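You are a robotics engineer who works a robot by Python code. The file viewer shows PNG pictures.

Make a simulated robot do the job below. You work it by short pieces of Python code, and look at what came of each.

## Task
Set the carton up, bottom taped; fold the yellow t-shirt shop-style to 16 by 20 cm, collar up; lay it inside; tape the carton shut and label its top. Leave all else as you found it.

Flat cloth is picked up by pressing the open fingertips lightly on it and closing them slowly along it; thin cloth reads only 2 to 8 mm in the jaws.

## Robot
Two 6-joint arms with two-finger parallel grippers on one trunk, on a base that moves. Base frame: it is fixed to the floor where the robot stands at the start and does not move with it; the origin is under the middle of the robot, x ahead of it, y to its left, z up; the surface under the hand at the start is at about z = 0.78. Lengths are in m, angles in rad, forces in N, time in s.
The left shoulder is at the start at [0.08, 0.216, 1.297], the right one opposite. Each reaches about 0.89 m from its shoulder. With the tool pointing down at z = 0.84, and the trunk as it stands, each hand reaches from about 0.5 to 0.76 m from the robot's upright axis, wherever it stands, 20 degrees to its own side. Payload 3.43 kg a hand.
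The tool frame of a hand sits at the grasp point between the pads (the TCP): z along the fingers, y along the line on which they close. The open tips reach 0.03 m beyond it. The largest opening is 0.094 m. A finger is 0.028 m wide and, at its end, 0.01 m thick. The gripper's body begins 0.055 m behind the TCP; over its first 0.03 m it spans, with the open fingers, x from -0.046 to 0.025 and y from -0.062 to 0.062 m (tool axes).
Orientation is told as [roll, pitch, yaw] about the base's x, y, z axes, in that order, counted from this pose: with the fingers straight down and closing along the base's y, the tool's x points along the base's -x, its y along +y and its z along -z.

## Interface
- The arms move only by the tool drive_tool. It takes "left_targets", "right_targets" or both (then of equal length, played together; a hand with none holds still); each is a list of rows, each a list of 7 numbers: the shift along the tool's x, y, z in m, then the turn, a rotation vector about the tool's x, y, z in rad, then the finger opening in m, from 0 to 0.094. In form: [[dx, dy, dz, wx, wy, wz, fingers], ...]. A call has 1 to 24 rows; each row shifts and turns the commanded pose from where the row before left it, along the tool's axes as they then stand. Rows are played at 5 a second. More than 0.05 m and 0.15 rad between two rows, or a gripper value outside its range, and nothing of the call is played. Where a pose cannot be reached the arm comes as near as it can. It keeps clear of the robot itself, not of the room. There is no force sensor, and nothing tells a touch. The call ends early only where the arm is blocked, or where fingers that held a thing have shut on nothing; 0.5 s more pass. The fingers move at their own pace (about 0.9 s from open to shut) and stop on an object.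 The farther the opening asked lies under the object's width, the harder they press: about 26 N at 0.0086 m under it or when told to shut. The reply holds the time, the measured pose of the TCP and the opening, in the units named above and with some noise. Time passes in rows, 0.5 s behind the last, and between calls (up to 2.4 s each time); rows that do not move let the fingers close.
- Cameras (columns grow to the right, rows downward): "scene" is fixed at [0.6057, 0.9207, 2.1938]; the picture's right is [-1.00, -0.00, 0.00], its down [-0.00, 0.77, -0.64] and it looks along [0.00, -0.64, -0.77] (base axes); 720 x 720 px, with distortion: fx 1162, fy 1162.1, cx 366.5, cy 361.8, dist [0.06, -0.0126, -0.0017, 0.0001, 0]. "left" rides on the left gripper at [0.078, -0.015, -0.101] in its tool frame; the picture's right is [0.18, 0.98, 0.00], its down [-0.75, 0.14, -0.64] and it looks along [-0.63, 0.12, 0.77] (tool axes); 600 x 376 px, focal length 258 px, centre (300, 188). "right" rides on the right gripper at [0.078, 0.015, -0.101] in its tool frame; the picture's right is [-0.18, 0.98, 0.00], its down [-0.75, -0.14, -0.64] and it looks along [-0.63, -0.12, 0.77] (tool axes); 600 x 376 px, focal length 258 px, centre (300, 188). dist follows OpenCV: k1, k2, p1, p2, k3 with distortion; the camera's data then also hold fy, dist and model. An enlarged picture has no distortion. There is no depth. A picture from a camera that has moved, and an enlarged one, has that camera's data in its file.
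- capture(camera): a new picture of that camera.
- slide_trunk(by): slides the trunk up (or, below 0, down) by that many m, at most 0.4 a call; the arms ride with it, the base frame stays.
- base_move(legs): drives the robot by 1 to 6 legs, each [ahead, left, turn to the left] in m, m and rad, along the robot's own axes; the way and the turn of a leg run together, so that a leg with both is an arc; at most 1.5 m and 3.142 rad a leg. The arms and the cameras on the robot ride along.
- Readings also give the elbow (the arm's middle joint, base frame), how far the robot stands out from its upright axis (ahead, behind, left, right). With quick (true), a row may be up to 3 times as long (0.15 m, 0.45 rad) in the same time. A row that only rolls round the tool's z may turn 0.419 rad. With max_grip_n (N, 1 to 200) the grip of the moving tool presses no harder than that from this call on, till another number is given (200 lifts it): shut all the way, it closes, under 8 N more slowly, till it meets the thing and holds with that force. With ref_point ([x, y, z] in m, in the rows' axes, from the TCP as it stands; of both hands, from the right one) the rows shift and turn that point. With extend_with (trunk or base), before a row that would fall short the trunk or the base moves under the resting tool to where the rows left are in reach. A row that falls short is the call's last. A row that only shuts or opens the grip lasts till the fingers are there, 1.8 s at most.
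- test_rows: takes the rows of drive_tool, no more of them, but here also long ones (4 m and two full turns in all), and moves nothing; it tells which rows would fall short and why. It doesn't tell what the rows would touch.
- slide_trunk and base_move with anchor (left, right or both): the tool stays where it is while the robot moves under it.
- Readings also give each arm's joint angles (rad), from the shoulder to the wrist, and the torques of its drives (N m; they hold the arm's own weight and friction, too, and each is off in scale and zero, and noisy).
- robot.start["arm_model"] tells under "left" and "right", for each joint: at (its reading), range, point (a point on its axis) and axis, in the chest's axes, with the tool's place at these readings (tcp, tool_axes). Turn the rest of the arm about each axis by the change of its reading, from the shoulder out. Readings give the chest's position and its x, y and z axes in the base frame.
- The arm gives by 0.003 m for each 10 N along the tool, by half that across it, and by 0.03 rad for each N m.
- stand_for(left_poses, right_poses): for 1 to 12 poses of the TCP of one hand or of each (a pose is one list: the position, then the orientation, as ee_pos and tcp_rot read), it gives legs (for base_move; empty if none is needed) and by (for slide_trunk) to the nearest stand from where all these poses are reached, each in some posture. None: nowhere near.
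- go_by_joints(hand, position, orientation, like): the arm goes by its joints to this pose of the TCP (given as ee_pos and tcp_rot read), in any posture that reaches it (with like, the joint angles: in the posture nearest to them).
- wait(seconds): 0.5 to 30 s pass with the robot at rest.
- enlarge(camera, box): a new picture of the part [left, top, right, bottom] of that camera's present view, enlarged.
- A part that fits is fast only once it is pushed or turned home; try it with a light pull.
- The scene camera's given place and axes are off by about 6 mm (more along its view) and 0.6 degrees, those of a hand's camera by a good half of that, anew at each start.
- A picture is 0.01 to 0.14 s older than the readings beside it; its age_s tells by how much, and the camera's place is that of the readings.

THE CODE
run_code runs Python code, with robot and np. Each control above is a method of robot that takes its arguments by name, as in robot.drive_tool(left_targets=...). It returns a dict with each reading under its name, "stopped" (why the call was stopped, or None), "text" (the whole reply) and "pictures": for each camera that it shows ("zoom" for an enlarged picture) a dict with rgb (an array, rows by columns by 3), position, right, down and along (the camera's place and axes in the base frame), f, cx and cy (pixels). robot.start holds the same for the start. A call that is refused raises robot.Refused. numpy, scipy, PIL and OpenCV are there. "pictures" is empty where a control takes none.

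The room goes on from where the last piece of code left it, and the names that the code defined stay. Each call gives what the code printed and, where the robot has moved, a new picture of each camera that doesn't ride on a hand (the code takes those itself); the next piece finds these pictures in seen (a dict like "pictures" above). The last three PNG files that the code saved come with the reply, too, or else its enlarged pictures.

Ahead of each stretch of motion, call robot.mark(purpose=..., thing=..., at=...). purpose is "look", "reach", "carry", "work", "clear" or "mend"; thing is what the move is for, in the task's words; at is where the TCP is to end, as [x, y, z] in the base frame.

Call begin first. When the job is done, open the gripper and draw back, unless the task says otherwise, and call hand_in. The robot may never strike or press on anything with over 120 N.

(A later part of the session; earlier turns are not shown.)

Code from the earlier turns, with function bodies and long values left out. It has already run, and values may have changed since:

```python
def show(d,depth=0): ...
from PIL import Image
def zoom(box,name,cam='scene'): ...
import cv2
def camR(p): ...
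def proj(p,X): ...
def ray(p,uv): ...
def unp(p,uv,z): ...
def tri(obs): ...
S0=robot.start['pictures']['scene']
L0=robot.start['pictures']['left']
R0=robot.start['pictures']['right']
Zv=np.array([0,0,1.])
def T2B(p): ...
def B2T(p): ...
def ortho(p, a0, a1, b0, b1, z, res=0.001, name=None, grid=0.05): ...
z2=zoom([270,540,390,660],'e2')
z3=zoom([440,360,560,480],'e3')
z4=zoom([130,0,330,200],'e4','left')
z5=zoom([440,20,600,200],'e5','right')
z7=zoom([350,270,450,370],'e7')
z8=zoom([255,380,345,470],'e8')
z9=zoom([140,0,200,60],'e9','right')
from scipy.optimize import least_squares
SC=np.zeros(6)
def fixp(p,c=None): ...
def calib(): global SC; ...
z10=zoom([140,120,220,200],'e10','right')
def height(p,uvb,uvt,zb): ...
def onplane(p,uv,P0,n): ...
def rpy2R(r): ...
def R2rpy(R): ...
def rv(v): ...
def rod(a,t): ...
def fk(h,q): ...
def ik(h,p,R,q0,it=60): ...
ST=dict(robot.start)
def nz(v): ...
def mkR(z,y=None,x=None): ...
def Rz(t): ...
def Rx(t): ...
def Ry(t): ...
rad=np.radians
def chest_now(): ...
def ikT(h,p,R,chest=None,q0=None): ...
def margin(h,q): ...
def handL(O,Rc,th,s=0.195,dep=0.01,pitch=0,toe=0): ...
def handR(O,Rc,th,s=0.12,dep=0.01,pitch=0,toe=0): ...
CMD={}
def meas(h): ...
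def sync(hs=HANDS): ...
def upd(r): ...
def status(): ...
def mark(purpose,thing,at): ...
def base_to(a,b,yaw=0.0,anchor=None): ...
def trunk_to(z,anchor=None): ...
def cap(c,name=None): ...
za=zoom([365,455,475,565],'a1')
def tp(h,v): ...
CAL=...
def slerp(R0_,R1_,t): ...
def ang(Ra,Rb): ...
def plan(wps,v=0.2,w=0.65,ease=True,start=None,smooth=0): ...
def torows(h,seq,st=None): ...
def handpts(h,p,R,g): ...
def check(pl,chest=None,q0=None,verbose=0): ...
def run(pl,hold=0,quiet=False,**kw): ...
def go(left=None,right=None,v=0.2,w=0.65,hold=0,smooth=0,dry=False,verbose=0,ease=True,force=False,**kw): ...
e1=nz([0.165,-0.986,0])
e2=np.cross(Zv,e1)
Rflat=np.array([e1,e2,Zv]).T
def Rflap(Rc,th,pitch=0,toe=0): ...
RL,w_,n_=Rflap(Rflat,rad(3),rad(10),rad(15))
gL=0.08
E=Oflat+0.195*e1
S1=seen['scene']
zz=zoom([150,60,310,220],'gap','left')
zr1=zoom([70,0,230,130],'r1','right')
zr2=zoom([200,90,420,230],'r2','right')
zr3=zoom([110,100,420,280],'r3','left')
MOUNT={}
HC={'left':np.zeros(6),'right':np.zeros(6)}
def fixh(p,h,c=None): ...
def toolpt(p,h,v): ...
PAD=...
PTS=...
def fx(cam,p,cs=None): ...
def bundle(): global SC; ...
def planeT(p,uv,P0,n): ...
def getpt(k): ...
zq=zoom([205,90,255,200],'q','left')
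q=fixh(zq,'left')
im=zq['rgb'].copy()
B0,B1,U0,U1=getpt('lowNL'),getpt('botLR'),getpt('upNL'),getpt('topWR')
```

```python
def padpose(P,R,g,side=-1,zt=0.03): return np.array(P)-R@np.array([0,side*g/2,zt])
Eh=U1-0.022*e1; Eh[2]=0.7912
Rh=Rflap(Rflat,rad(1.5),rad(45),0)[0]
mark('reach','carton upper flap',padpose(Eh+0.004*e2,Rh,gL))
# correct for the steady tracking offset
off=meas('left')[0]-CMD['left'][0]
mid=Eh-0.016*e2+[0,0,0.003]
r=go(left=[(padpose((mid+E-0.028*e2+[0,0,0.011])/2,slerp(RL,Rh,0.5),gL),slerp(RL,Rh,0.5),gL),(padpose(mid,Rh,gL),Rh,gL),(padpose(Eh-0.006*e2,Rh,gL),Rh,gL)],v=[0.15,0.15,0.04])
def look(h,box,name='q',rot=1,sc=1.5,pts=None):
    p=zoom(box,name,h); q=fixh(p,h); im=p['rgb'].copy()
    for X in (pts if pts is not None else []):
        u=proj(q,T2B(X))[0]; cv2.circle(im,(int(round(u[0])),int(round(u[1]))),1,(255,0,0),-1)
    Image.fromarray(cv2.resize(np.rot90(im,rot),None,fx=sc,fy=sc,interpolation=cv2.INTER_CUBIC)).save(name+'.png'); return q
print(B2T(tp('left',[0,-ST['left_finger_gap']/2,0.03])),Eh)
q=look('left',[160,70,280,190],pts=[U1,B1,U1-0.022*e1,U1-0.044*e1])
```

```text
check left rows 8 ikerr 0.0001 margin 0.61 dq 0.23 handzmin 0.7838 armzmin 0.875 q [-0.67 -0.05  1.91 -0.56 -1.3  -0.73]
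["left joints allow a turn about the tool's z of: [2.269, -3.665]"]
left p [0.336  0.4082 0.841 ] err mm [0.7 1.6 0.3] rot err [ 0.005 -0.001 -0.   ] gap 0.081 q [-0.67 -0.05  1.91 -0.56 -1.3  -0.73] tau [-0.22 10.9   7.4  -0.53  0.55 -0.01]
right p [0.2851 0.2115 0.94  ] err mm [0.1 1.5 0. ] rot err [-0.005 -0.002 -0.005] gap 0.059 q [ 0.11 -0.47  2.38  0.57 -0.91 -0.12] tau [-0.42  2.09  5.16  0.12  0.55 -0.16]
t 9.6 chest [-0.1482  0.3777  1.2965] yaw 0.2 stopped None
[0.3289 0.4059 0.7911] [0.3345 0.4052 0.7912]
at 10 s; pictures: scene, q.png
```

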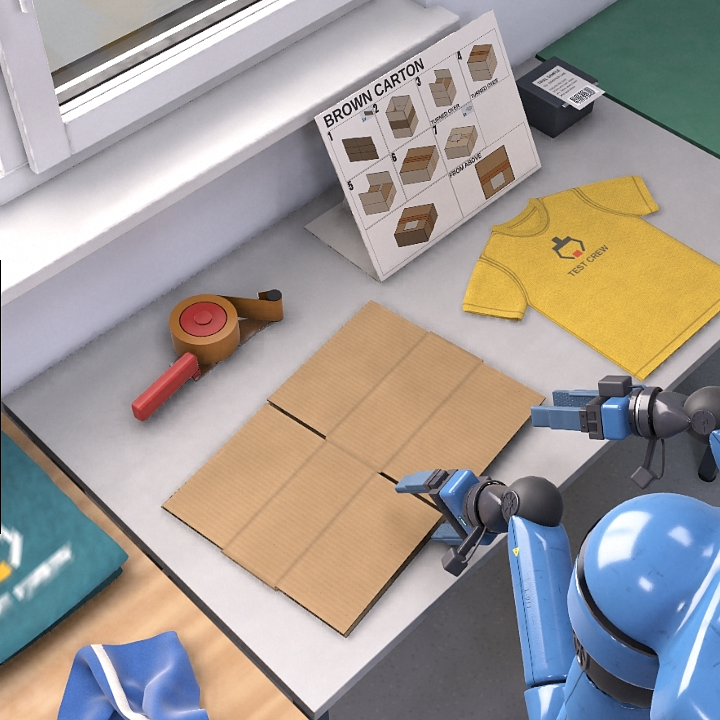

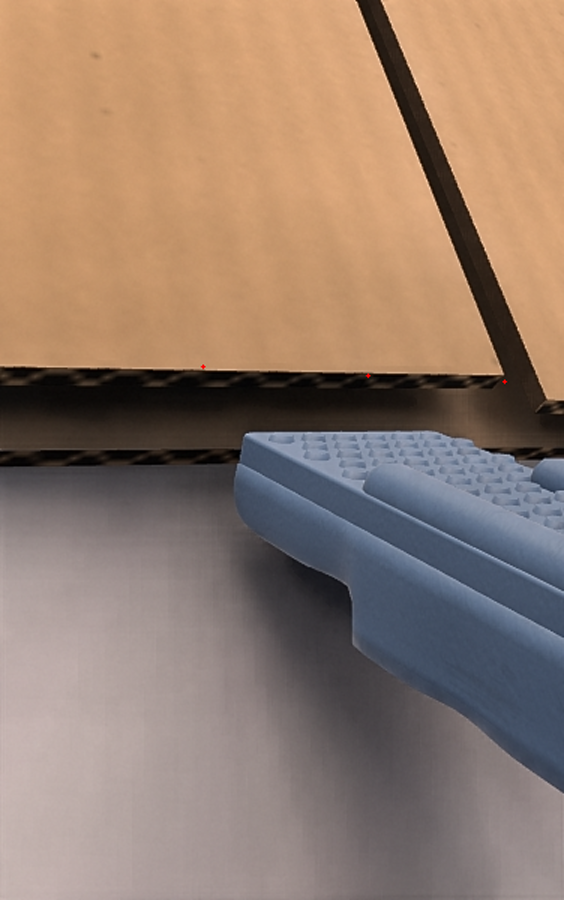

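```python
X,e=tri([(q,[599-376/1.5,504/1.5]),(fixh(zq,'left'),[599-(400+121)/2,471/2])]); print(B2T(X),e)
Rf=Rflap(Rflat,rad(2.5),rad(15),rad(6))[0]
P1=Eh+0.005*e2+[0,0,-0.0002]
P2=Eh+0.007*e2+[0,0,0.003]
P3=Eh+0.012*e2+[0,0,0.009]
mark('work','carton upper flap',padpose(P3,Rf,gL))
r=go(left=[(padpose(P1,Rh,gL),Rh),(padpose(P2,slerp(Rh,Rf,0.2),gL),slerp(Rh,Rf,0.2)),(padpose((P2+P3)/2,slerp(Rh,Rf,0.6),gL),slerp(Rh,Rf,0.6)),(padpose(P3,Rf,gL),Rf)],v=[0.02,0.03,0.05,0.05],w=0.45)
q=look('left',[150,60,310,220],pts=[U1,B1])
```

```text
[0.3391 0.3828 0.7965] [np.float64(0.00027982891486105543), np.float64(0.00027982891486130594)]
check left rows 10 ikerr 0.0000 margin 0.66 dq 0.14 handzmin 0.7836 armzmin 0.838 q [-0.78 -0.21  1.78 -1.22 -0.86 -0.19]
["left joints allow a turn about the tool's z of: [2.793, -3.142]"]
left p [0.3287 0.4092 0.847 ] err mm [1.3 1.2 0.5] rot err [-0.002 -0.001  0.   ] gap 0.0812 q [-0.78 -0.21  1.78 -1.22 -0.85 -0.19] tau [ 0.02  8.23  8.41 -1.    0.34  0.05]
right p [0.2852 0.2116 0.94  ] err mm [0.2 1.6 0. ] rot err [-0.005 -0.002 -0.005] gap 0.059 q [ 0.11 -0.47  2.38  0.57 -0.91 -0.12] tau [-1.32  1.47  5.39  0.17  0.56 -0.13]
t 11.8 chest [-0.1481  0.3778  1.2964] yaw 0.2 stopped None
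at 12 s; pictures: scene, q.png
```

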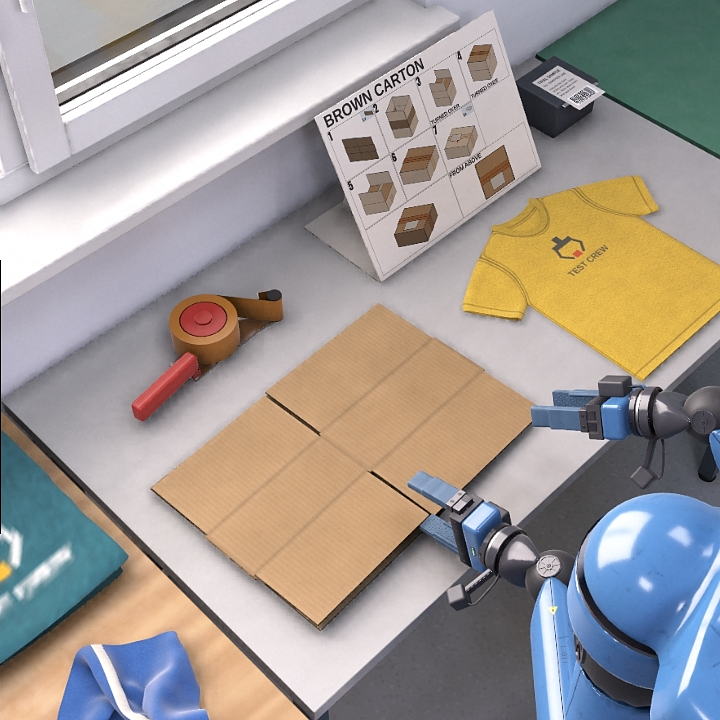

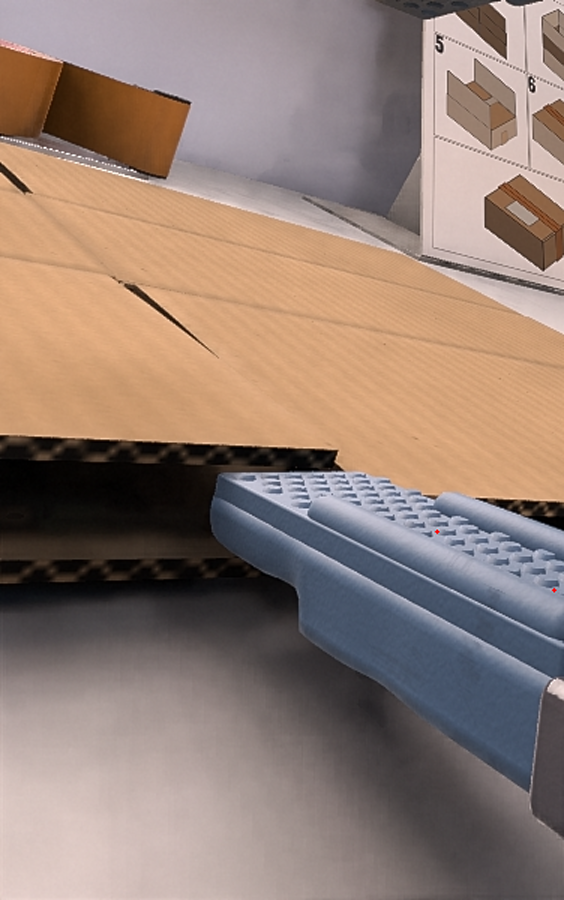

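```python
zc1=zoom([290,480,450,640],'c1'); 
q=look('left',[200,105,260,175],sc=2)
_=ortho(fixp(seen['scene']),0.22,0.78,0.0,0.75,0.785,0.0008,'ctop',0.05)
print(B2T(tp('left',[-0.014,-0.0406,0.03])),B2T(tp('left',[0.014,-0.0406,0.03])))
```

```text
[0.3484 0.3943 0.8008] [0.3467 0.4222 0.7995]
at 12 s; pictures: c1.png, q.png, ctop.png
```

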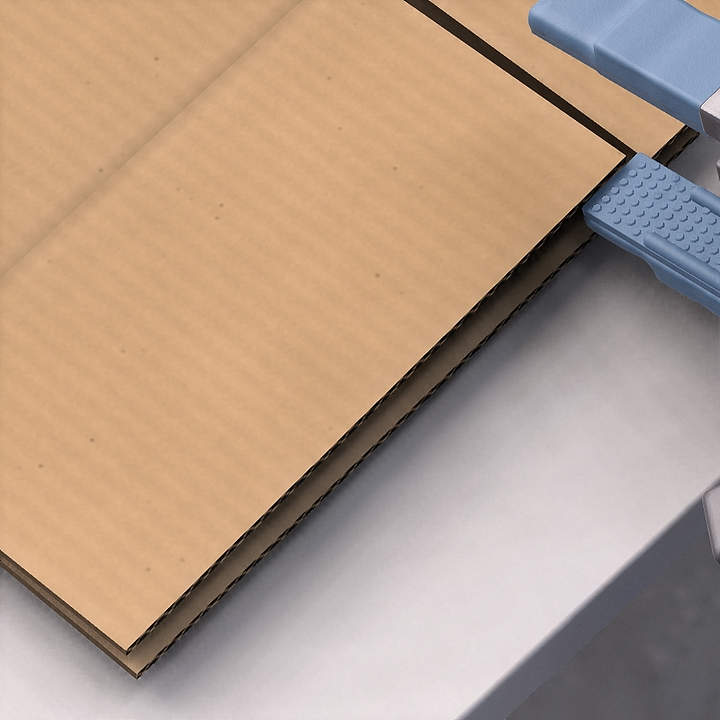

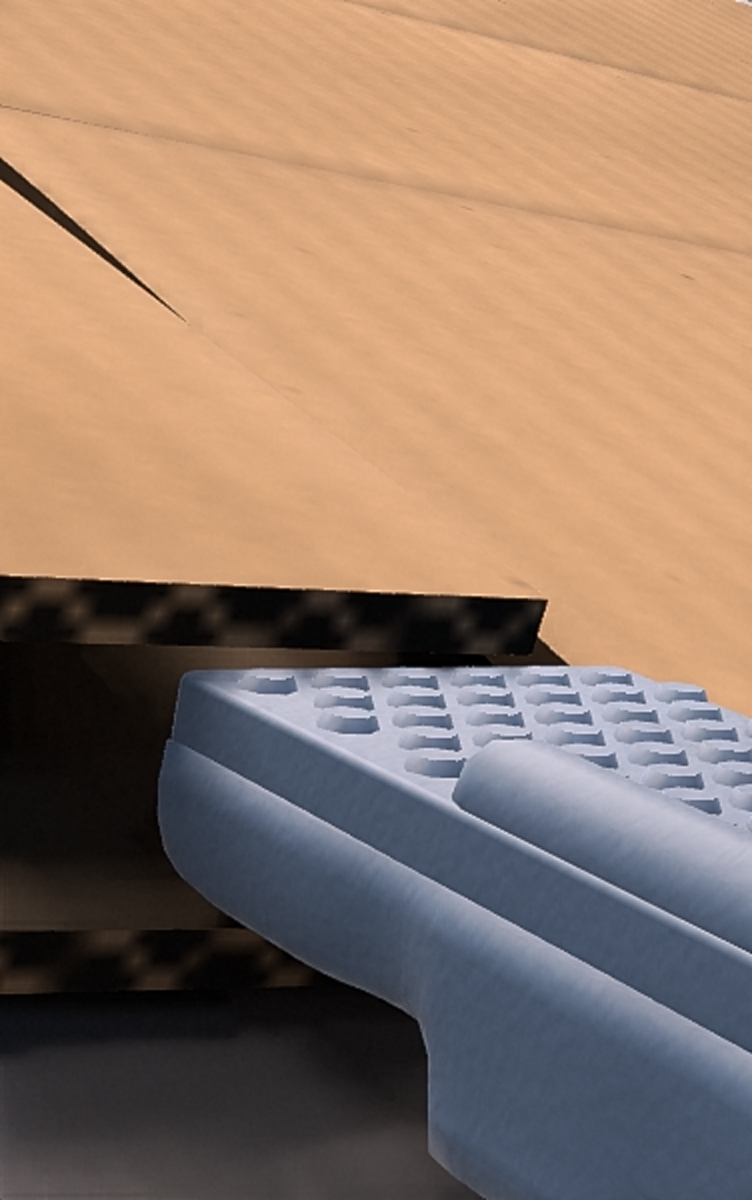

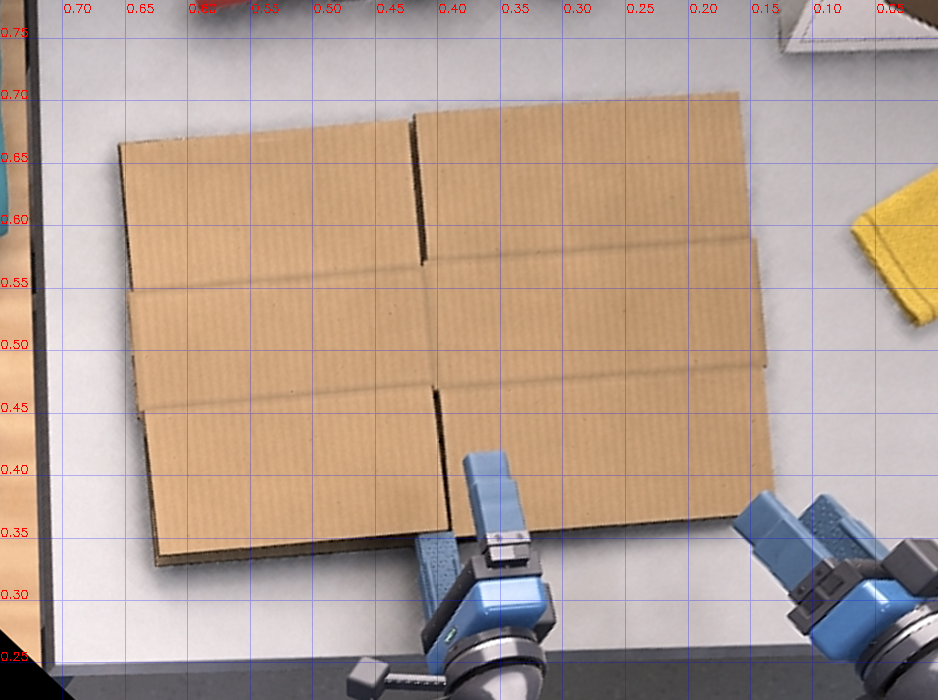

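```python
e1=nz([np.sin(rad(4.7)),-np.cos(rad(4.7)),0]); e2=np.cross(Zv,e1); Rflat=np.array([e1,e2,Zv]).T
Pnow=CMD['left'][0]+CMD['left'][1]@np.array([0,-gL/2,0.03]); print(Pnow)
Ri=Rflap(Rflat,rad(3),rad(7),rad(8))[0]
P4=Pnow+0.024*e2-0.014*e1+[0,0,-0.0025]
mark('reach','carton upper flap',padpose(P4,Ri,gL))
r=go(left=[(padpose(P4,Ri,gL),Ri)],v=0.1,w=0.5,ease=False)
q=look('left',[150,60,310,220])
```

```text
[0.3463 0.4071 0.8002]
check left rows 2 ikerr 0.0001 margin 0.82 dq 0.18 handzmin 0.7859 armzmin 0.810 q [-0.64 -0.24  1.7  -1.53 -0.57  0.08]
["left joints allow a turn about the tool's z of: [2.967, -2.967]"]
left p [0.3447 0.4278 0.8416] err mm [0.6 1.1 0.8] rot err [-0.002  0.002  0.004] gap 0.0812 q [-0.63 -0.24  1.71 -1.52 -0.57  0.07] tau [-0.74  6.57  7.43 -0.8  -0.03 -0.01]
right p [0.2852 0.2116 0.94  ] err mm [0.2 1.6 0. ] rot err [-0.005 -0.002 -0.005] gap 0.059 q [ 0.11 -0.47  2.38  0.57 -0.91 -0.12] tau [-0.52  1.89  5.81  0.06  0.6  -0.07]
t 12.7 chest [-0.1481  0.3778  1.2965] yaw 0.2 stopped None
at 13 s; pictures: scene, q.png
```

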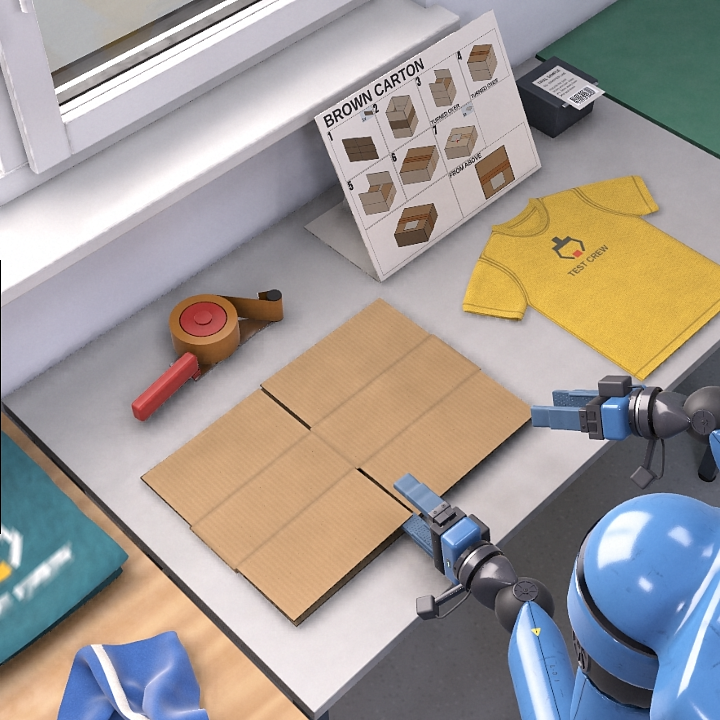

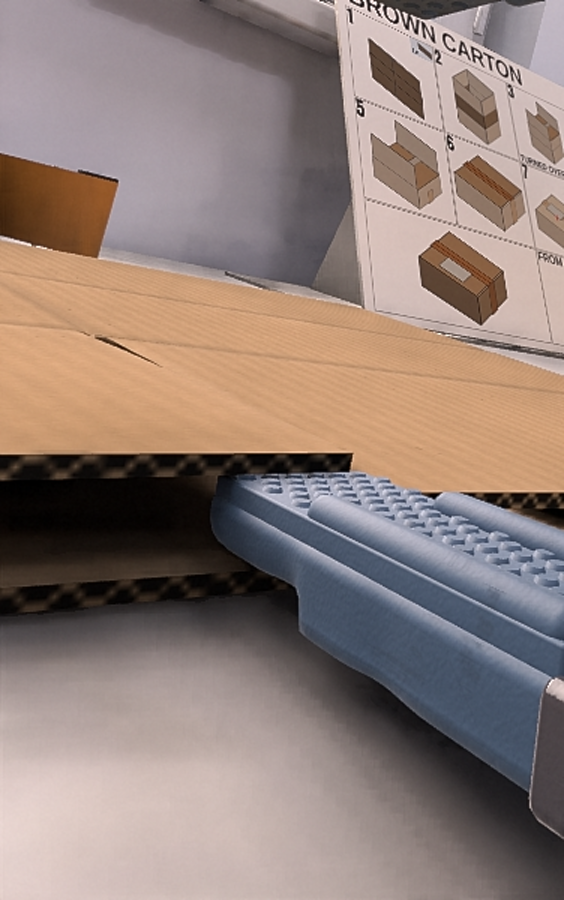

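```python
Pnow=P4.copy()
P5=Pnow+[0.004,0.003,0.04]
Ri2=Rflap(Rflat,rad(8),rad(8),rad(12))[0]
mark('work','carton upper flap',padpose(P5,Ri2,gL))
r=go(left=[(padpose(P5,Ri2,gL),Ri2)],v=0.06,w=0.5)
q=look('left',[100,0,400,260],sc=1.5)
R3=cap('right')
```

```text
check left rows 5 ikerr 0.0000 margin 0.71 dq 0.07 handzmin 0.7908 armzmin 0.815 q [-0.54 -0.28  1.86 -1.28 -0.41 -0.13]
["left joints allow a turn about the tool's z of: [2.793, -3.142]"]
left p [0.3496 0.436  0.8809] err mm [1.  0.9 0.5] rot err [-0.001  0.004 -0.001] gap 0.0812 q [-0.54 -0.28  1.86 -1.26 -0.41 -0.15] tau [-1.34  5.5   8.99 -0.6   0.26  0.1 ]
right p [0.2852 0.2116 0.94  ] err mm [0.2 1.6 0. ] rot err [-0.005 -0.002 -0.005] gap 0.059 q [ 0.11 -0.47  2.38  0.57 -0.91 -0.12] tau [-1.23  1.8   5.35  0.19  0.54 -0.07]
t 14.1 chest [-0.1481  0.3779  1.2964] yaw 0.2 stopped None
at 14 s; pictures: scene, q.png, right.png
```

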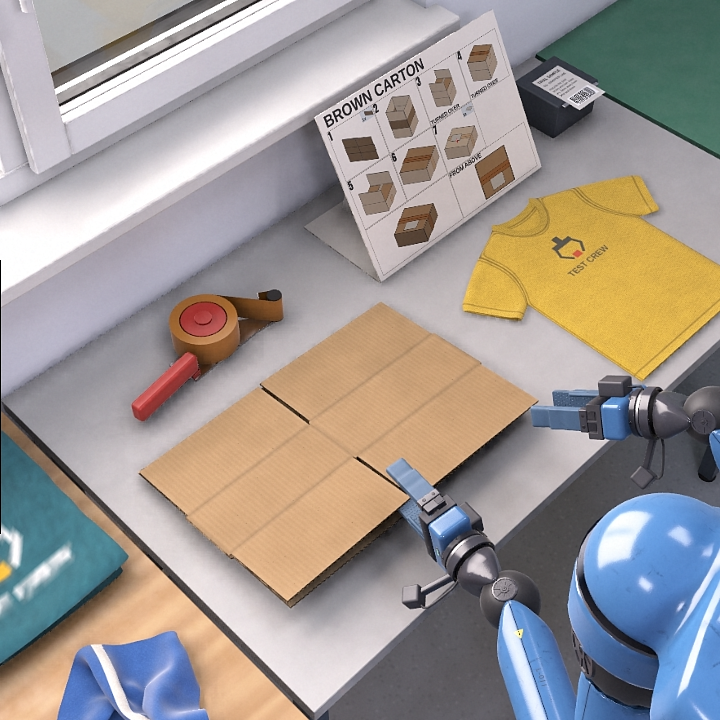

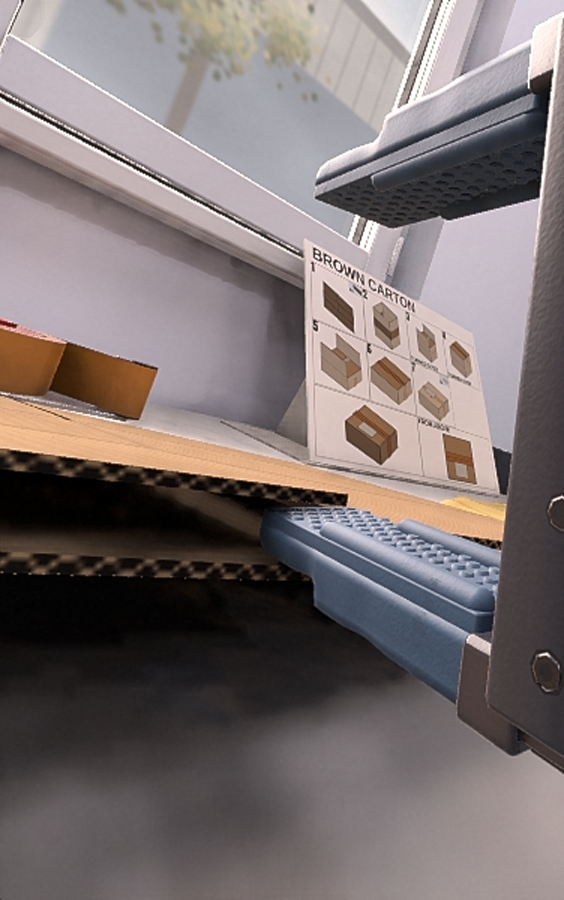

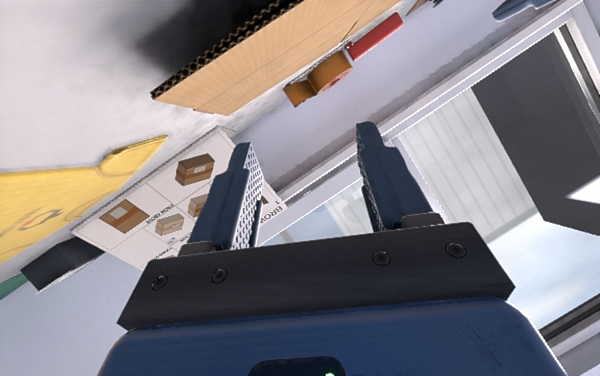

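```python
zr4=zoom([130,0,330,130],'r4','right')
zc2=zoom([270,470,420,620],'c2')
q=look('left',[170,100,290,260],sc=2)
```

```text
at 14 s; pictures: r4.png, c2.png, q.png
```

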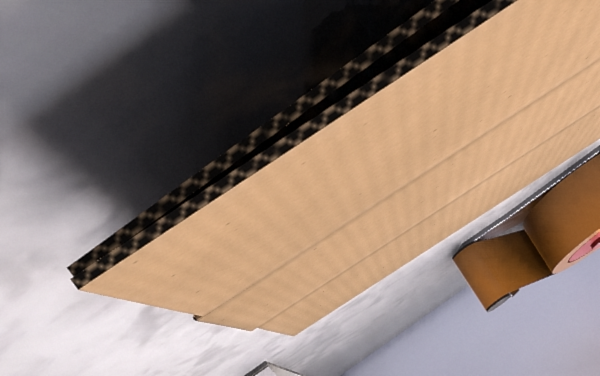

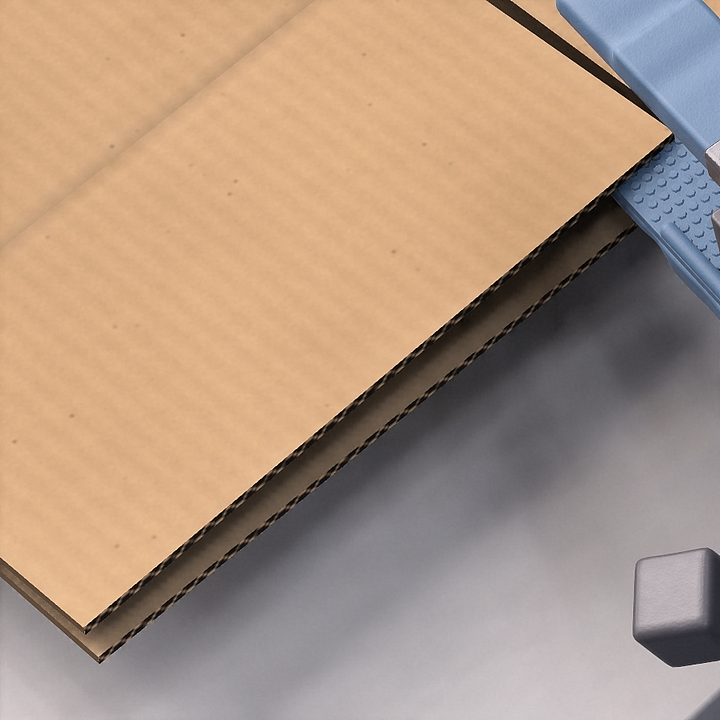

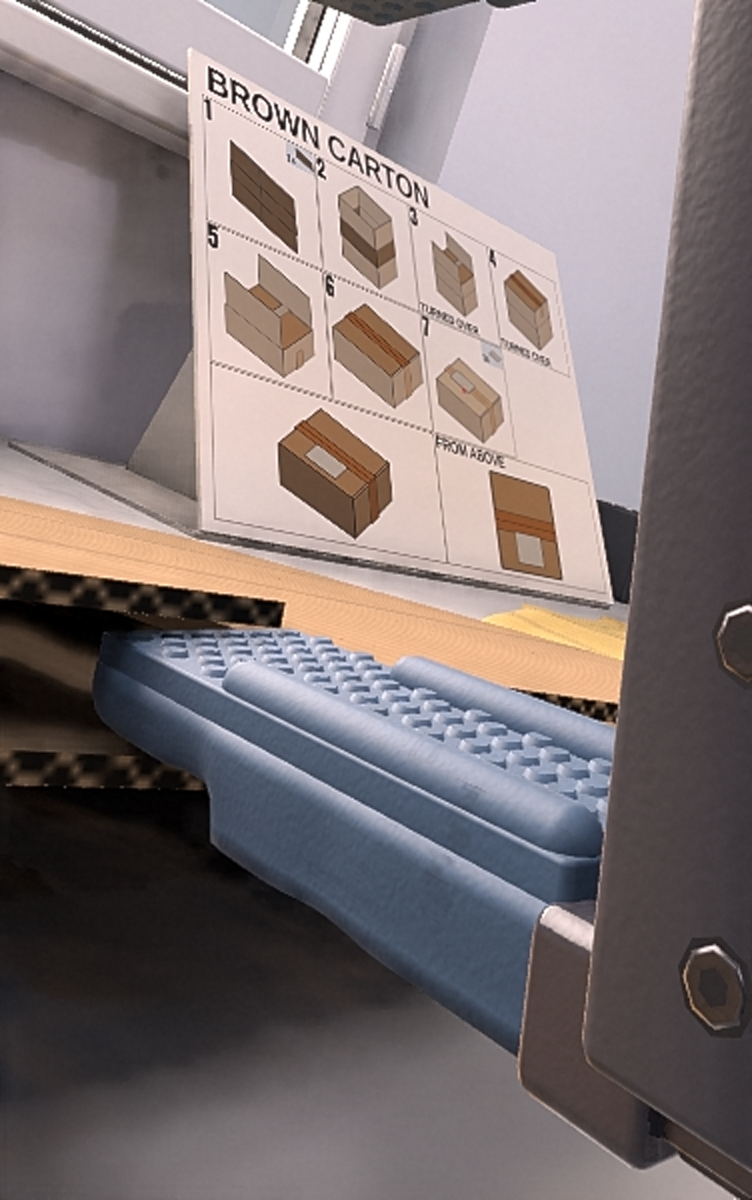

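```python
zc3=zoom([490,360,570,440],'c3')
qr=fixh(zr4,'right')
X,e=tri([(qr,[80,289]),(fixp(seen['scene']),[538,402])]); NR=B2T(X); print(NR,e)
NL=planeT(fixp(zc2),[[100,657]],NR,[1,0,0]); print(NL)
P6=P5+[0.005,0,0.02]
Ri3=Rflap(Rflat,rad(4),rad(10),rad(12))[0]
Rr=mkR([np.cos(rad(25))*np.cos(rad(12)),np.sin(rad(25))*np.cos(rad(12)),-np.sin(rad(12))],y=[0.2,0,1])
pRg=np.array([NR[0],NR[1]+0.075,NR[2]+0.018])
pRp=pRg-0.06*Rr[:,2]
pl=go(left=[(padpose(P6,Ri3,gL),Ri3)],right=[(pRp,Rr,0.05)],dry=True,verbose=3)
```

```text
[0.3663 0.1524 0.8295] [np.float64(0.0018207074426623156), np.float64(0.0018207074426621604)]
[[0.3663 0.6414 0.8154]]
   left 0 [0.349 0.435 0.881] q [-0.54 -0.28  1.86 -1.27 -0.41 -0.15] e0.000 elb [-0.13  0.63  0.94] wr [0.15 0.46 0.9 ]
   left 3 [0.351 0.434 0.888] q [-0.54 -0.28  1.89 -1.17 -0.43 -0.27] e0.000 elb [-0.12  0.63  0.94] wr [0.15 0.46 0.91]
   left 6 [0.353 0.433 0.894] q [-0.54 -0.27  1.91 -1.08 -0.45 -0.39] e0.000 elb [-0.12  0.63  0.94] wr [0.15 0.46 0.92]
   left 9 [0.355 0.432 0.901] q [-0.54 -0.27  1.94 -0.99 -0.48 -0.49] e0.000 elb [-0.12  0.62  0.94] wr [0.15 0.46 0.93]
   left 10 [0.355 0.432 0.902] q [-0.54 -0.26  1.94 -0.98 -0.48 -0.51] e0.000 elb [-0.12  0.62  0.94] wr [0.15 0.46 0.93]
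check left rows 11 ikerr 0.0000 margin 0.62 dq 0.04 handzmin 0.8258 armzmin 0.850 q [-0.54 -0.26  1.94 -0.98 -0.48 -0.51]
   right 0 [0.286 0.21  0.936] q [ 0.14 -0.46  2.36  0.62 -0.91 -0.11] e0.000 elb [-0.2   0.18  0.96] wr [0.11 0.14 1.02]
   right 3 [0.295 0.207 0.912] q [ 0.19 -0.45  2.24  0.82 -0.85  0.03] e0.000 elb [-0.19  0.19  0.95] wr [0.12 0.13 0.99]
   right 6 [0.303 0.205 0.888] q [ 0.22 -0.44  2.11  1.02 -0.77  0.16] e0.000 elb [-0.19  0.19  0.95] wr [0.13 0.12 0.95]
   right 9 [0.312 0.203 0.864] q [ 0.23 -0.42  1.98  1.24 -0.69  0.28] e0.000 elb [-0.18  0.19  0.95] wr [0.13 0.12 0.91]
   right 10 [0.313 0.203 0.86 ] q [ 0.22 -0.41  1.95  1.27 -0.67  0.3 ] e0.000 elb [-0.18  0.19  0.95] wr [0.13 0.12 0.9 ]
check right rows 11 ikerr 0.0000 margin 0.21 dq 0.07 handzmin 0.8170 armzmin 9.000 q [ 0.22 -0.41  1.95  1.27 -0.67  0.3 ]
at 14 s; pictures: c3.png
```

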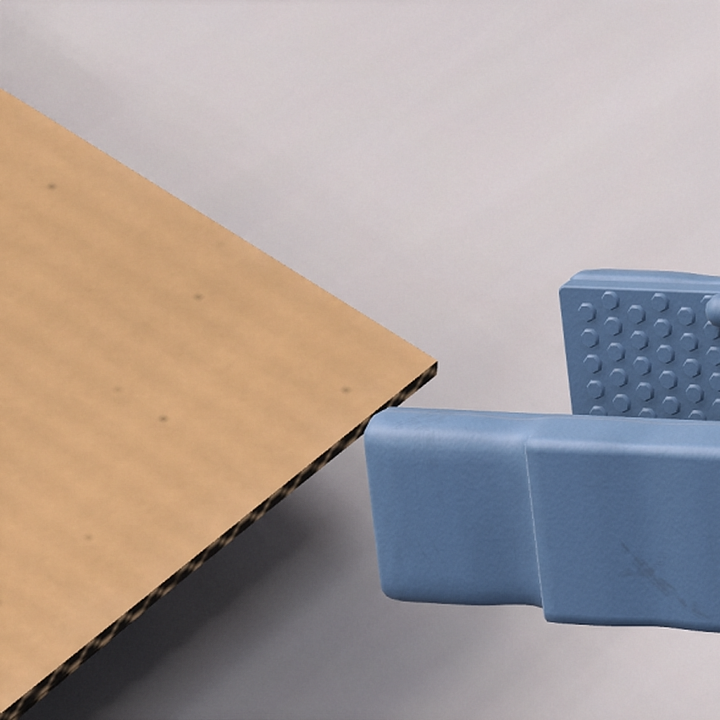

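```python
mark('reach','carton right flaps',pRg)
r=run(pl)
zr5=zoom([120,0,480,230],'r5','right')
zc3=zoom([470,340,570,440],'c3')
q=look('left',[150,60,310,220])
```

```text
["left joints allow a turn about the tool's z of: [2.443, -3.491]", "right joints allow a turn about the tool's z of: [2.618, -3.316]"]
left p [0.3556 0.4332 0.9022] err mm [0.2 1.1 0.3] rot err [-0.005 -0.003  0.005] gap 0.0812 q [-0.54 -0.26  1.94 -0.99 -0.48 -0.5 ] tau [-0.83  7.4   8.06 -0.63  0.63  0.12]
right p [0.3134 0.2035 0.8598] err mm [ 0.3  0.9 -0.2] rot err [-0.005  0.001  0.004] gap 0.0509 q [ 0.22 -0.41  1.96  1.27 -0.68  0.3 ] tau [-0.89  2.46  5.71  0.2   0.03 -0.01]
t 16.8 chest [-0.1481  0.3778  1.2965] yaw 0.2 stopped None
at 17 s; pictures: scene, r5.png, c3.png, q.png
```

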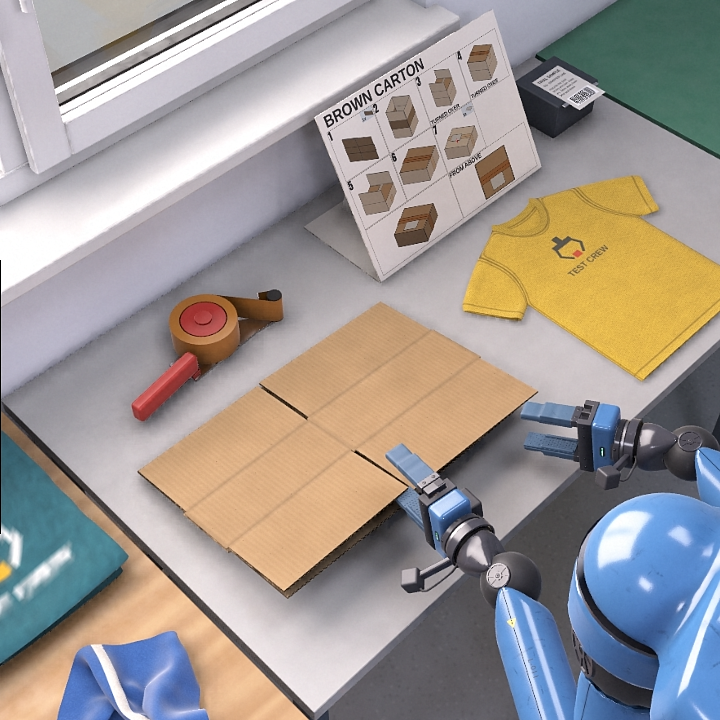

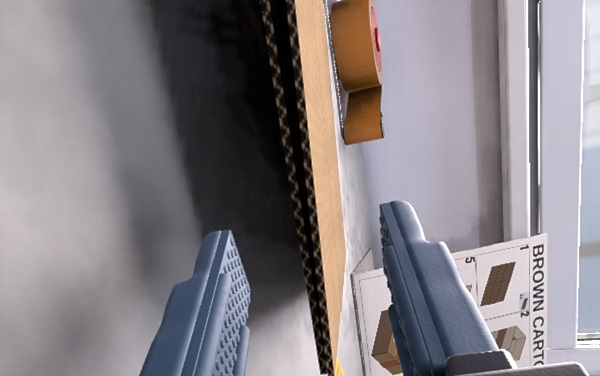

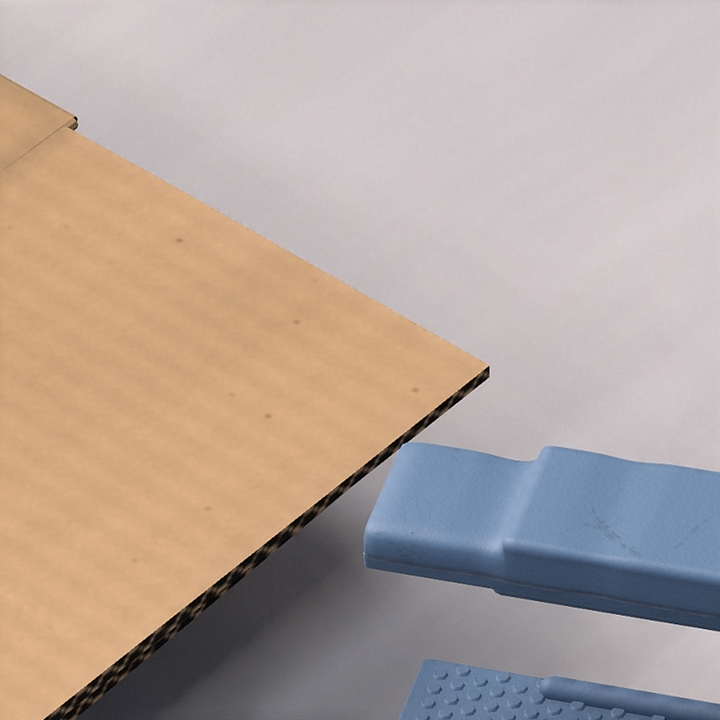

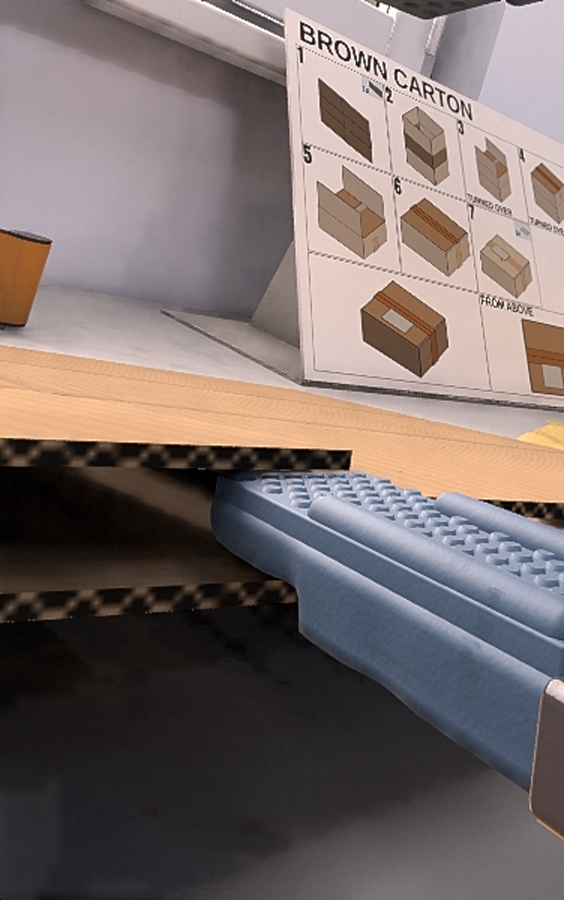

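```python
qr=fixh(zr5,'right')
NR=planeT(fixp(zc3),[[489,366]],[0.369,0,0],[1,0,0])[0]; print(NR)
Xe=planeT(qr,[[279,0],[297,150],[313,270]],[0.370,0,0],[1,0,0]); print(Xe)
zmid=np.interp(0.23,Xe[::-1,1],Xe[::-1,2])
pRg=np.array([0.375,0.232,zmid-0.001]); print(pRg)
mark('reach','carton right flaps',pRg)
pl=plan({'right':[(pRg-0.02*Rr[:,2],Rr,0.04),(pRg,Rr,0.03)]},v=0.12); pl['right'].append((pRg,Rr,0.0)); check(pl)
r=run(pl)
q=look('left',[150,60,310,220]); R4=cap('right')
```

```text
[0.369  0.1551 0.8536]
[[0.37   0.3069 0.8465]
 [0.37   0.2534 0.8451]
 [0.37   0.2032 0.8444]]
[0.375  0.232  0.8438]
check right rows 5 ikerr 0.0000 margin 0.64 dq 0.06 handzmin 0.8008 armzmin 0.824 q [ 0.06 -0.25  1.78  1.22 -0.52  0.38]
["right joints allow a turn about the tool's z of: [2.618, -3.316]"]
left p [0.3556 0.4333 0.9019] err mm [0.2 1.3 0. ] rot err [-0.004 -0.003  0.005] gap 0.0814 q [-0.54 -0.26  1.94 -0.99 -0.48 -0.5 ] tau [-1.12  7.4   9.04 -0.47  0.71 -0.01]
right p [0.3752 0.2339 0.844 ] err mm [0.2 1.9 0.2] rot err [0.003 0.001 0.003] gap 0.0131 q [ 0.06 -0.25  1.78  1.22 -0.52  0.38] tau [-0.65  5.2   5.09  0.14 -0.07 -0.31]
t 18.7 chest [-0.148   0.3778  1.2965] yaw 0.2 stopped None
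at 19 s; pictures: scene, q.png, right.png
```

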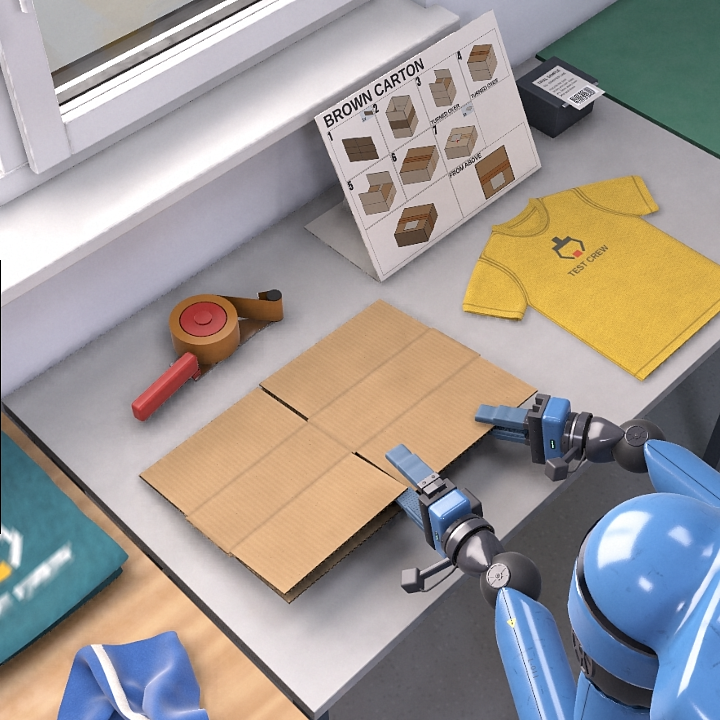

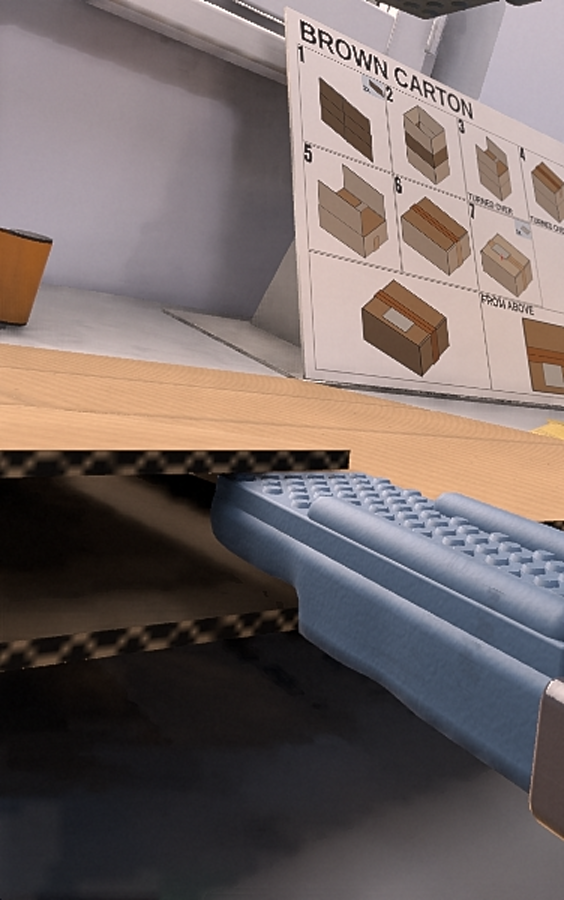

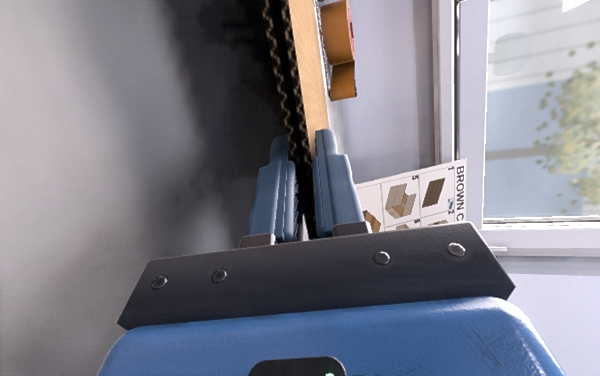

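```python
e1=np.array([0,-1.,0]); e2=np.array([1.,0,0]); Rflat=np.array([e1,e2,Zv]).T
Ri4=Rflap(Rflat,rad(4),rad(16),rad(14))[0]
d=nz([np.cos(rad(16)),0,-np.sin(rad(16))])
P7=P6+0.052*d+[0,0.018,-0.0012]
Pm=P6+0.02*d+[0,0.016,-0.001]
pg=padpose(P7+[0,0,0.004],Ri4,0.003)
mark('reach','carton upper flap',pg)
pl=plan({'left':[(padpose(Pm,slerp(Ri3,Ri4,0.6),0.07),slerp(Ri3,Ri4,0.6),0.07),(padpose(P7,Ri4,0.05),Ri4,0.05)]},v=0.07)
s=pl['left']
# jaws lead the wrist by one row so that the lower pad keeps its height
s+= [(padpose(P7,Ri4,0.04),Ri4,0.025),(padpose(P7,Ri4,0.02),Ri4,0.0),(pg,Ri4,0.0),(pg,Ri4,0.0),(pg,Ri4,0.0)]
check(pl); r=run(pl)
L4=cap('left'); R4=cap('right')
```

```text
check left rows 11 ikerr 0.0001 margin 0.62 dq 0.23 handzmin 0.8178 armzmin 0.842 q [-0.32 -0.17  1.78 -0.17 -0.3  -1.33]
["left joints allow a turn about the tool's z of: [1.571, -4.363]"]
left p [0.4012 0.4534 0.8564] err mm [0.7 1.8 1. ] rot err [-0.006 -0.003  0.001] gap 0.0072 q [-0.31 -0.18  1.78 -0.15 -0.3  -1.34] tau [-1.28  8.81  8.95 -0.13  0.86 -0.11]
right p [0.3749 0.2337 0.844 ] err mm [-0.1  1.7  0.2] rot err [ 0.005 -0.005  0.001] gap 0.0131 q [ 0.06 -0.25  1.78  1.23 -0.51  0.36] tau [-1.23  5.78  5.35 -0.09 -0.19 -0.22]
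t 21.0 chest [-0.1482  0.3777  1.2965] yaw 0.2 stopped None
at 21 s; pictures: scene, left.png, right.png
```

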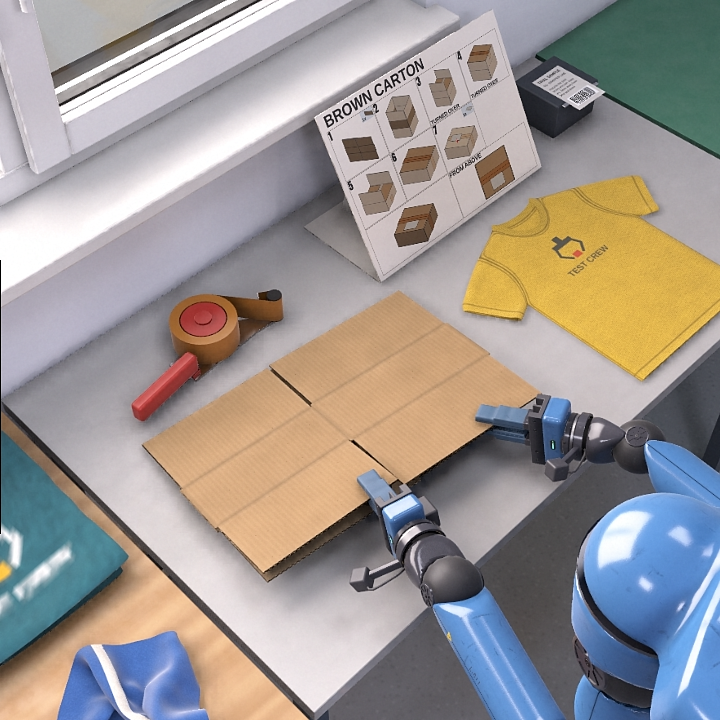

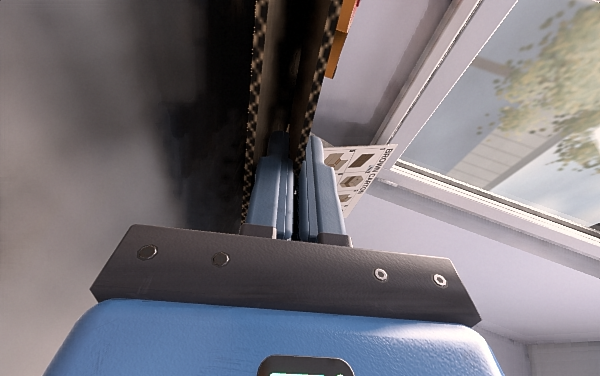

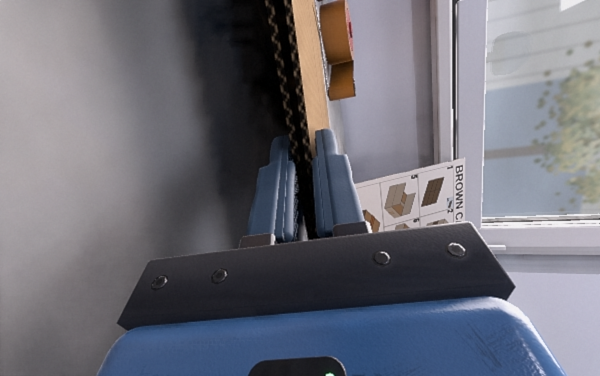

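```python
zc4=zoom([330,420,450,540],'c4')
q=look('left',[220,90,360,250],sc=1.5)
_=ortho(fixp(seen['scene']),0.22,0.80,0.0,0.75,0.85,0.0008,'ctop',0.05)
```

```text
at 21 s; pictures: c4.png, q.png, ctop.png
```

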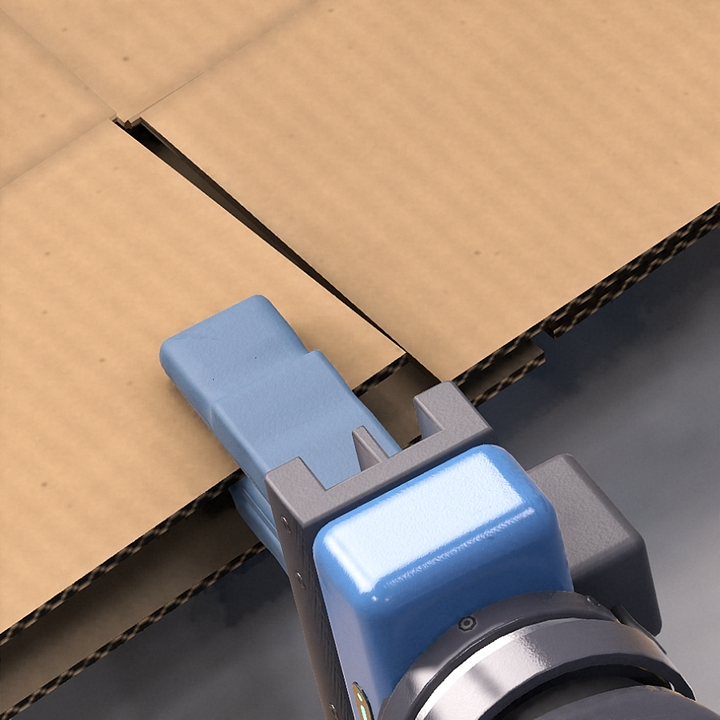

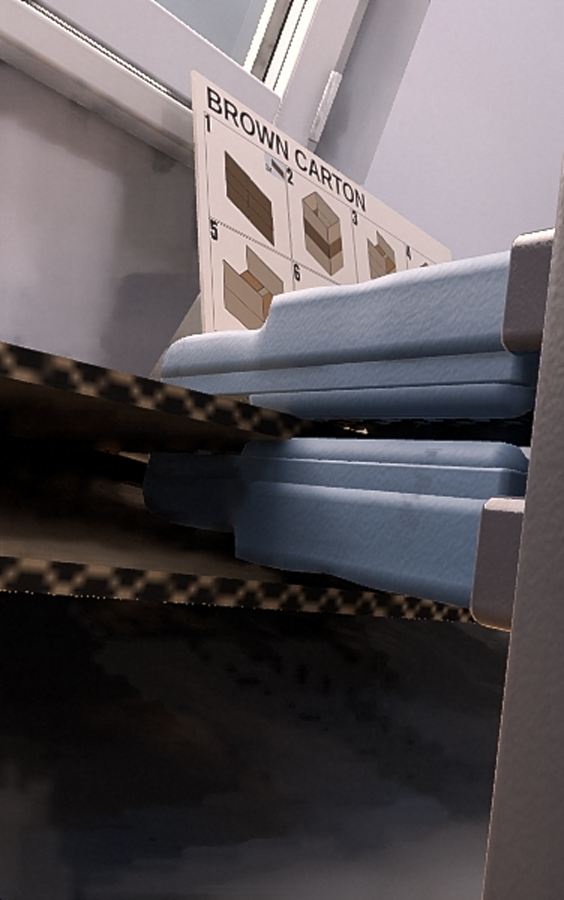

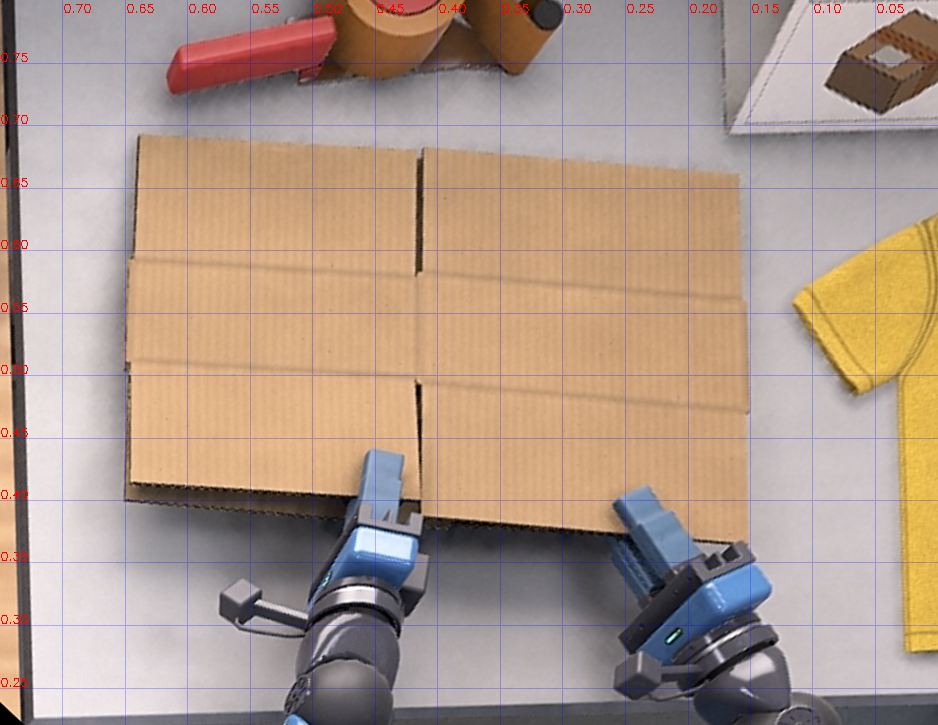

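```python
Sc=fixp(seen['scene']); q4=fixp(zc4)
zc5=zoom([370,280,560,470],'c5'); zc6=zoom([130,420,310,600],'c6')
print('flap corner',planeT(q4,[[405,352],[0,632]],CMD['left'][0]+0.0015*CMD['left'][1][:,1],CMD['left'][1][:,1]))
print('L flap',planeT(q4,[[719,203],[480,366]],CMD['right'][0]+0.004*CMD['right'][1][:,1],CMD['right'][1][:,1]))
print(CMD['left'][1],CMD['right'][1])
```

```text
flap corner [[0.396  0.4181 0.8582]
 [0.4049 0.5361 0.8557]]
L flap [[0.382  0.3274 0.845 ]
 [0.3887 0.4003 0.8426]]
[[ 0.2419  0.2674  0.9327]
 [ 0.9679  0.0005 -0.2512]
 [-0.0677  0.9636 -0.2587]] [[-0.4055  0.2228  0.8865]
 [ 0.9105  0.0124  0.4134]
 [ 0.0811  0.9748 -0.2079]]
at 21 s; pictures: c5.png, c6.png
```

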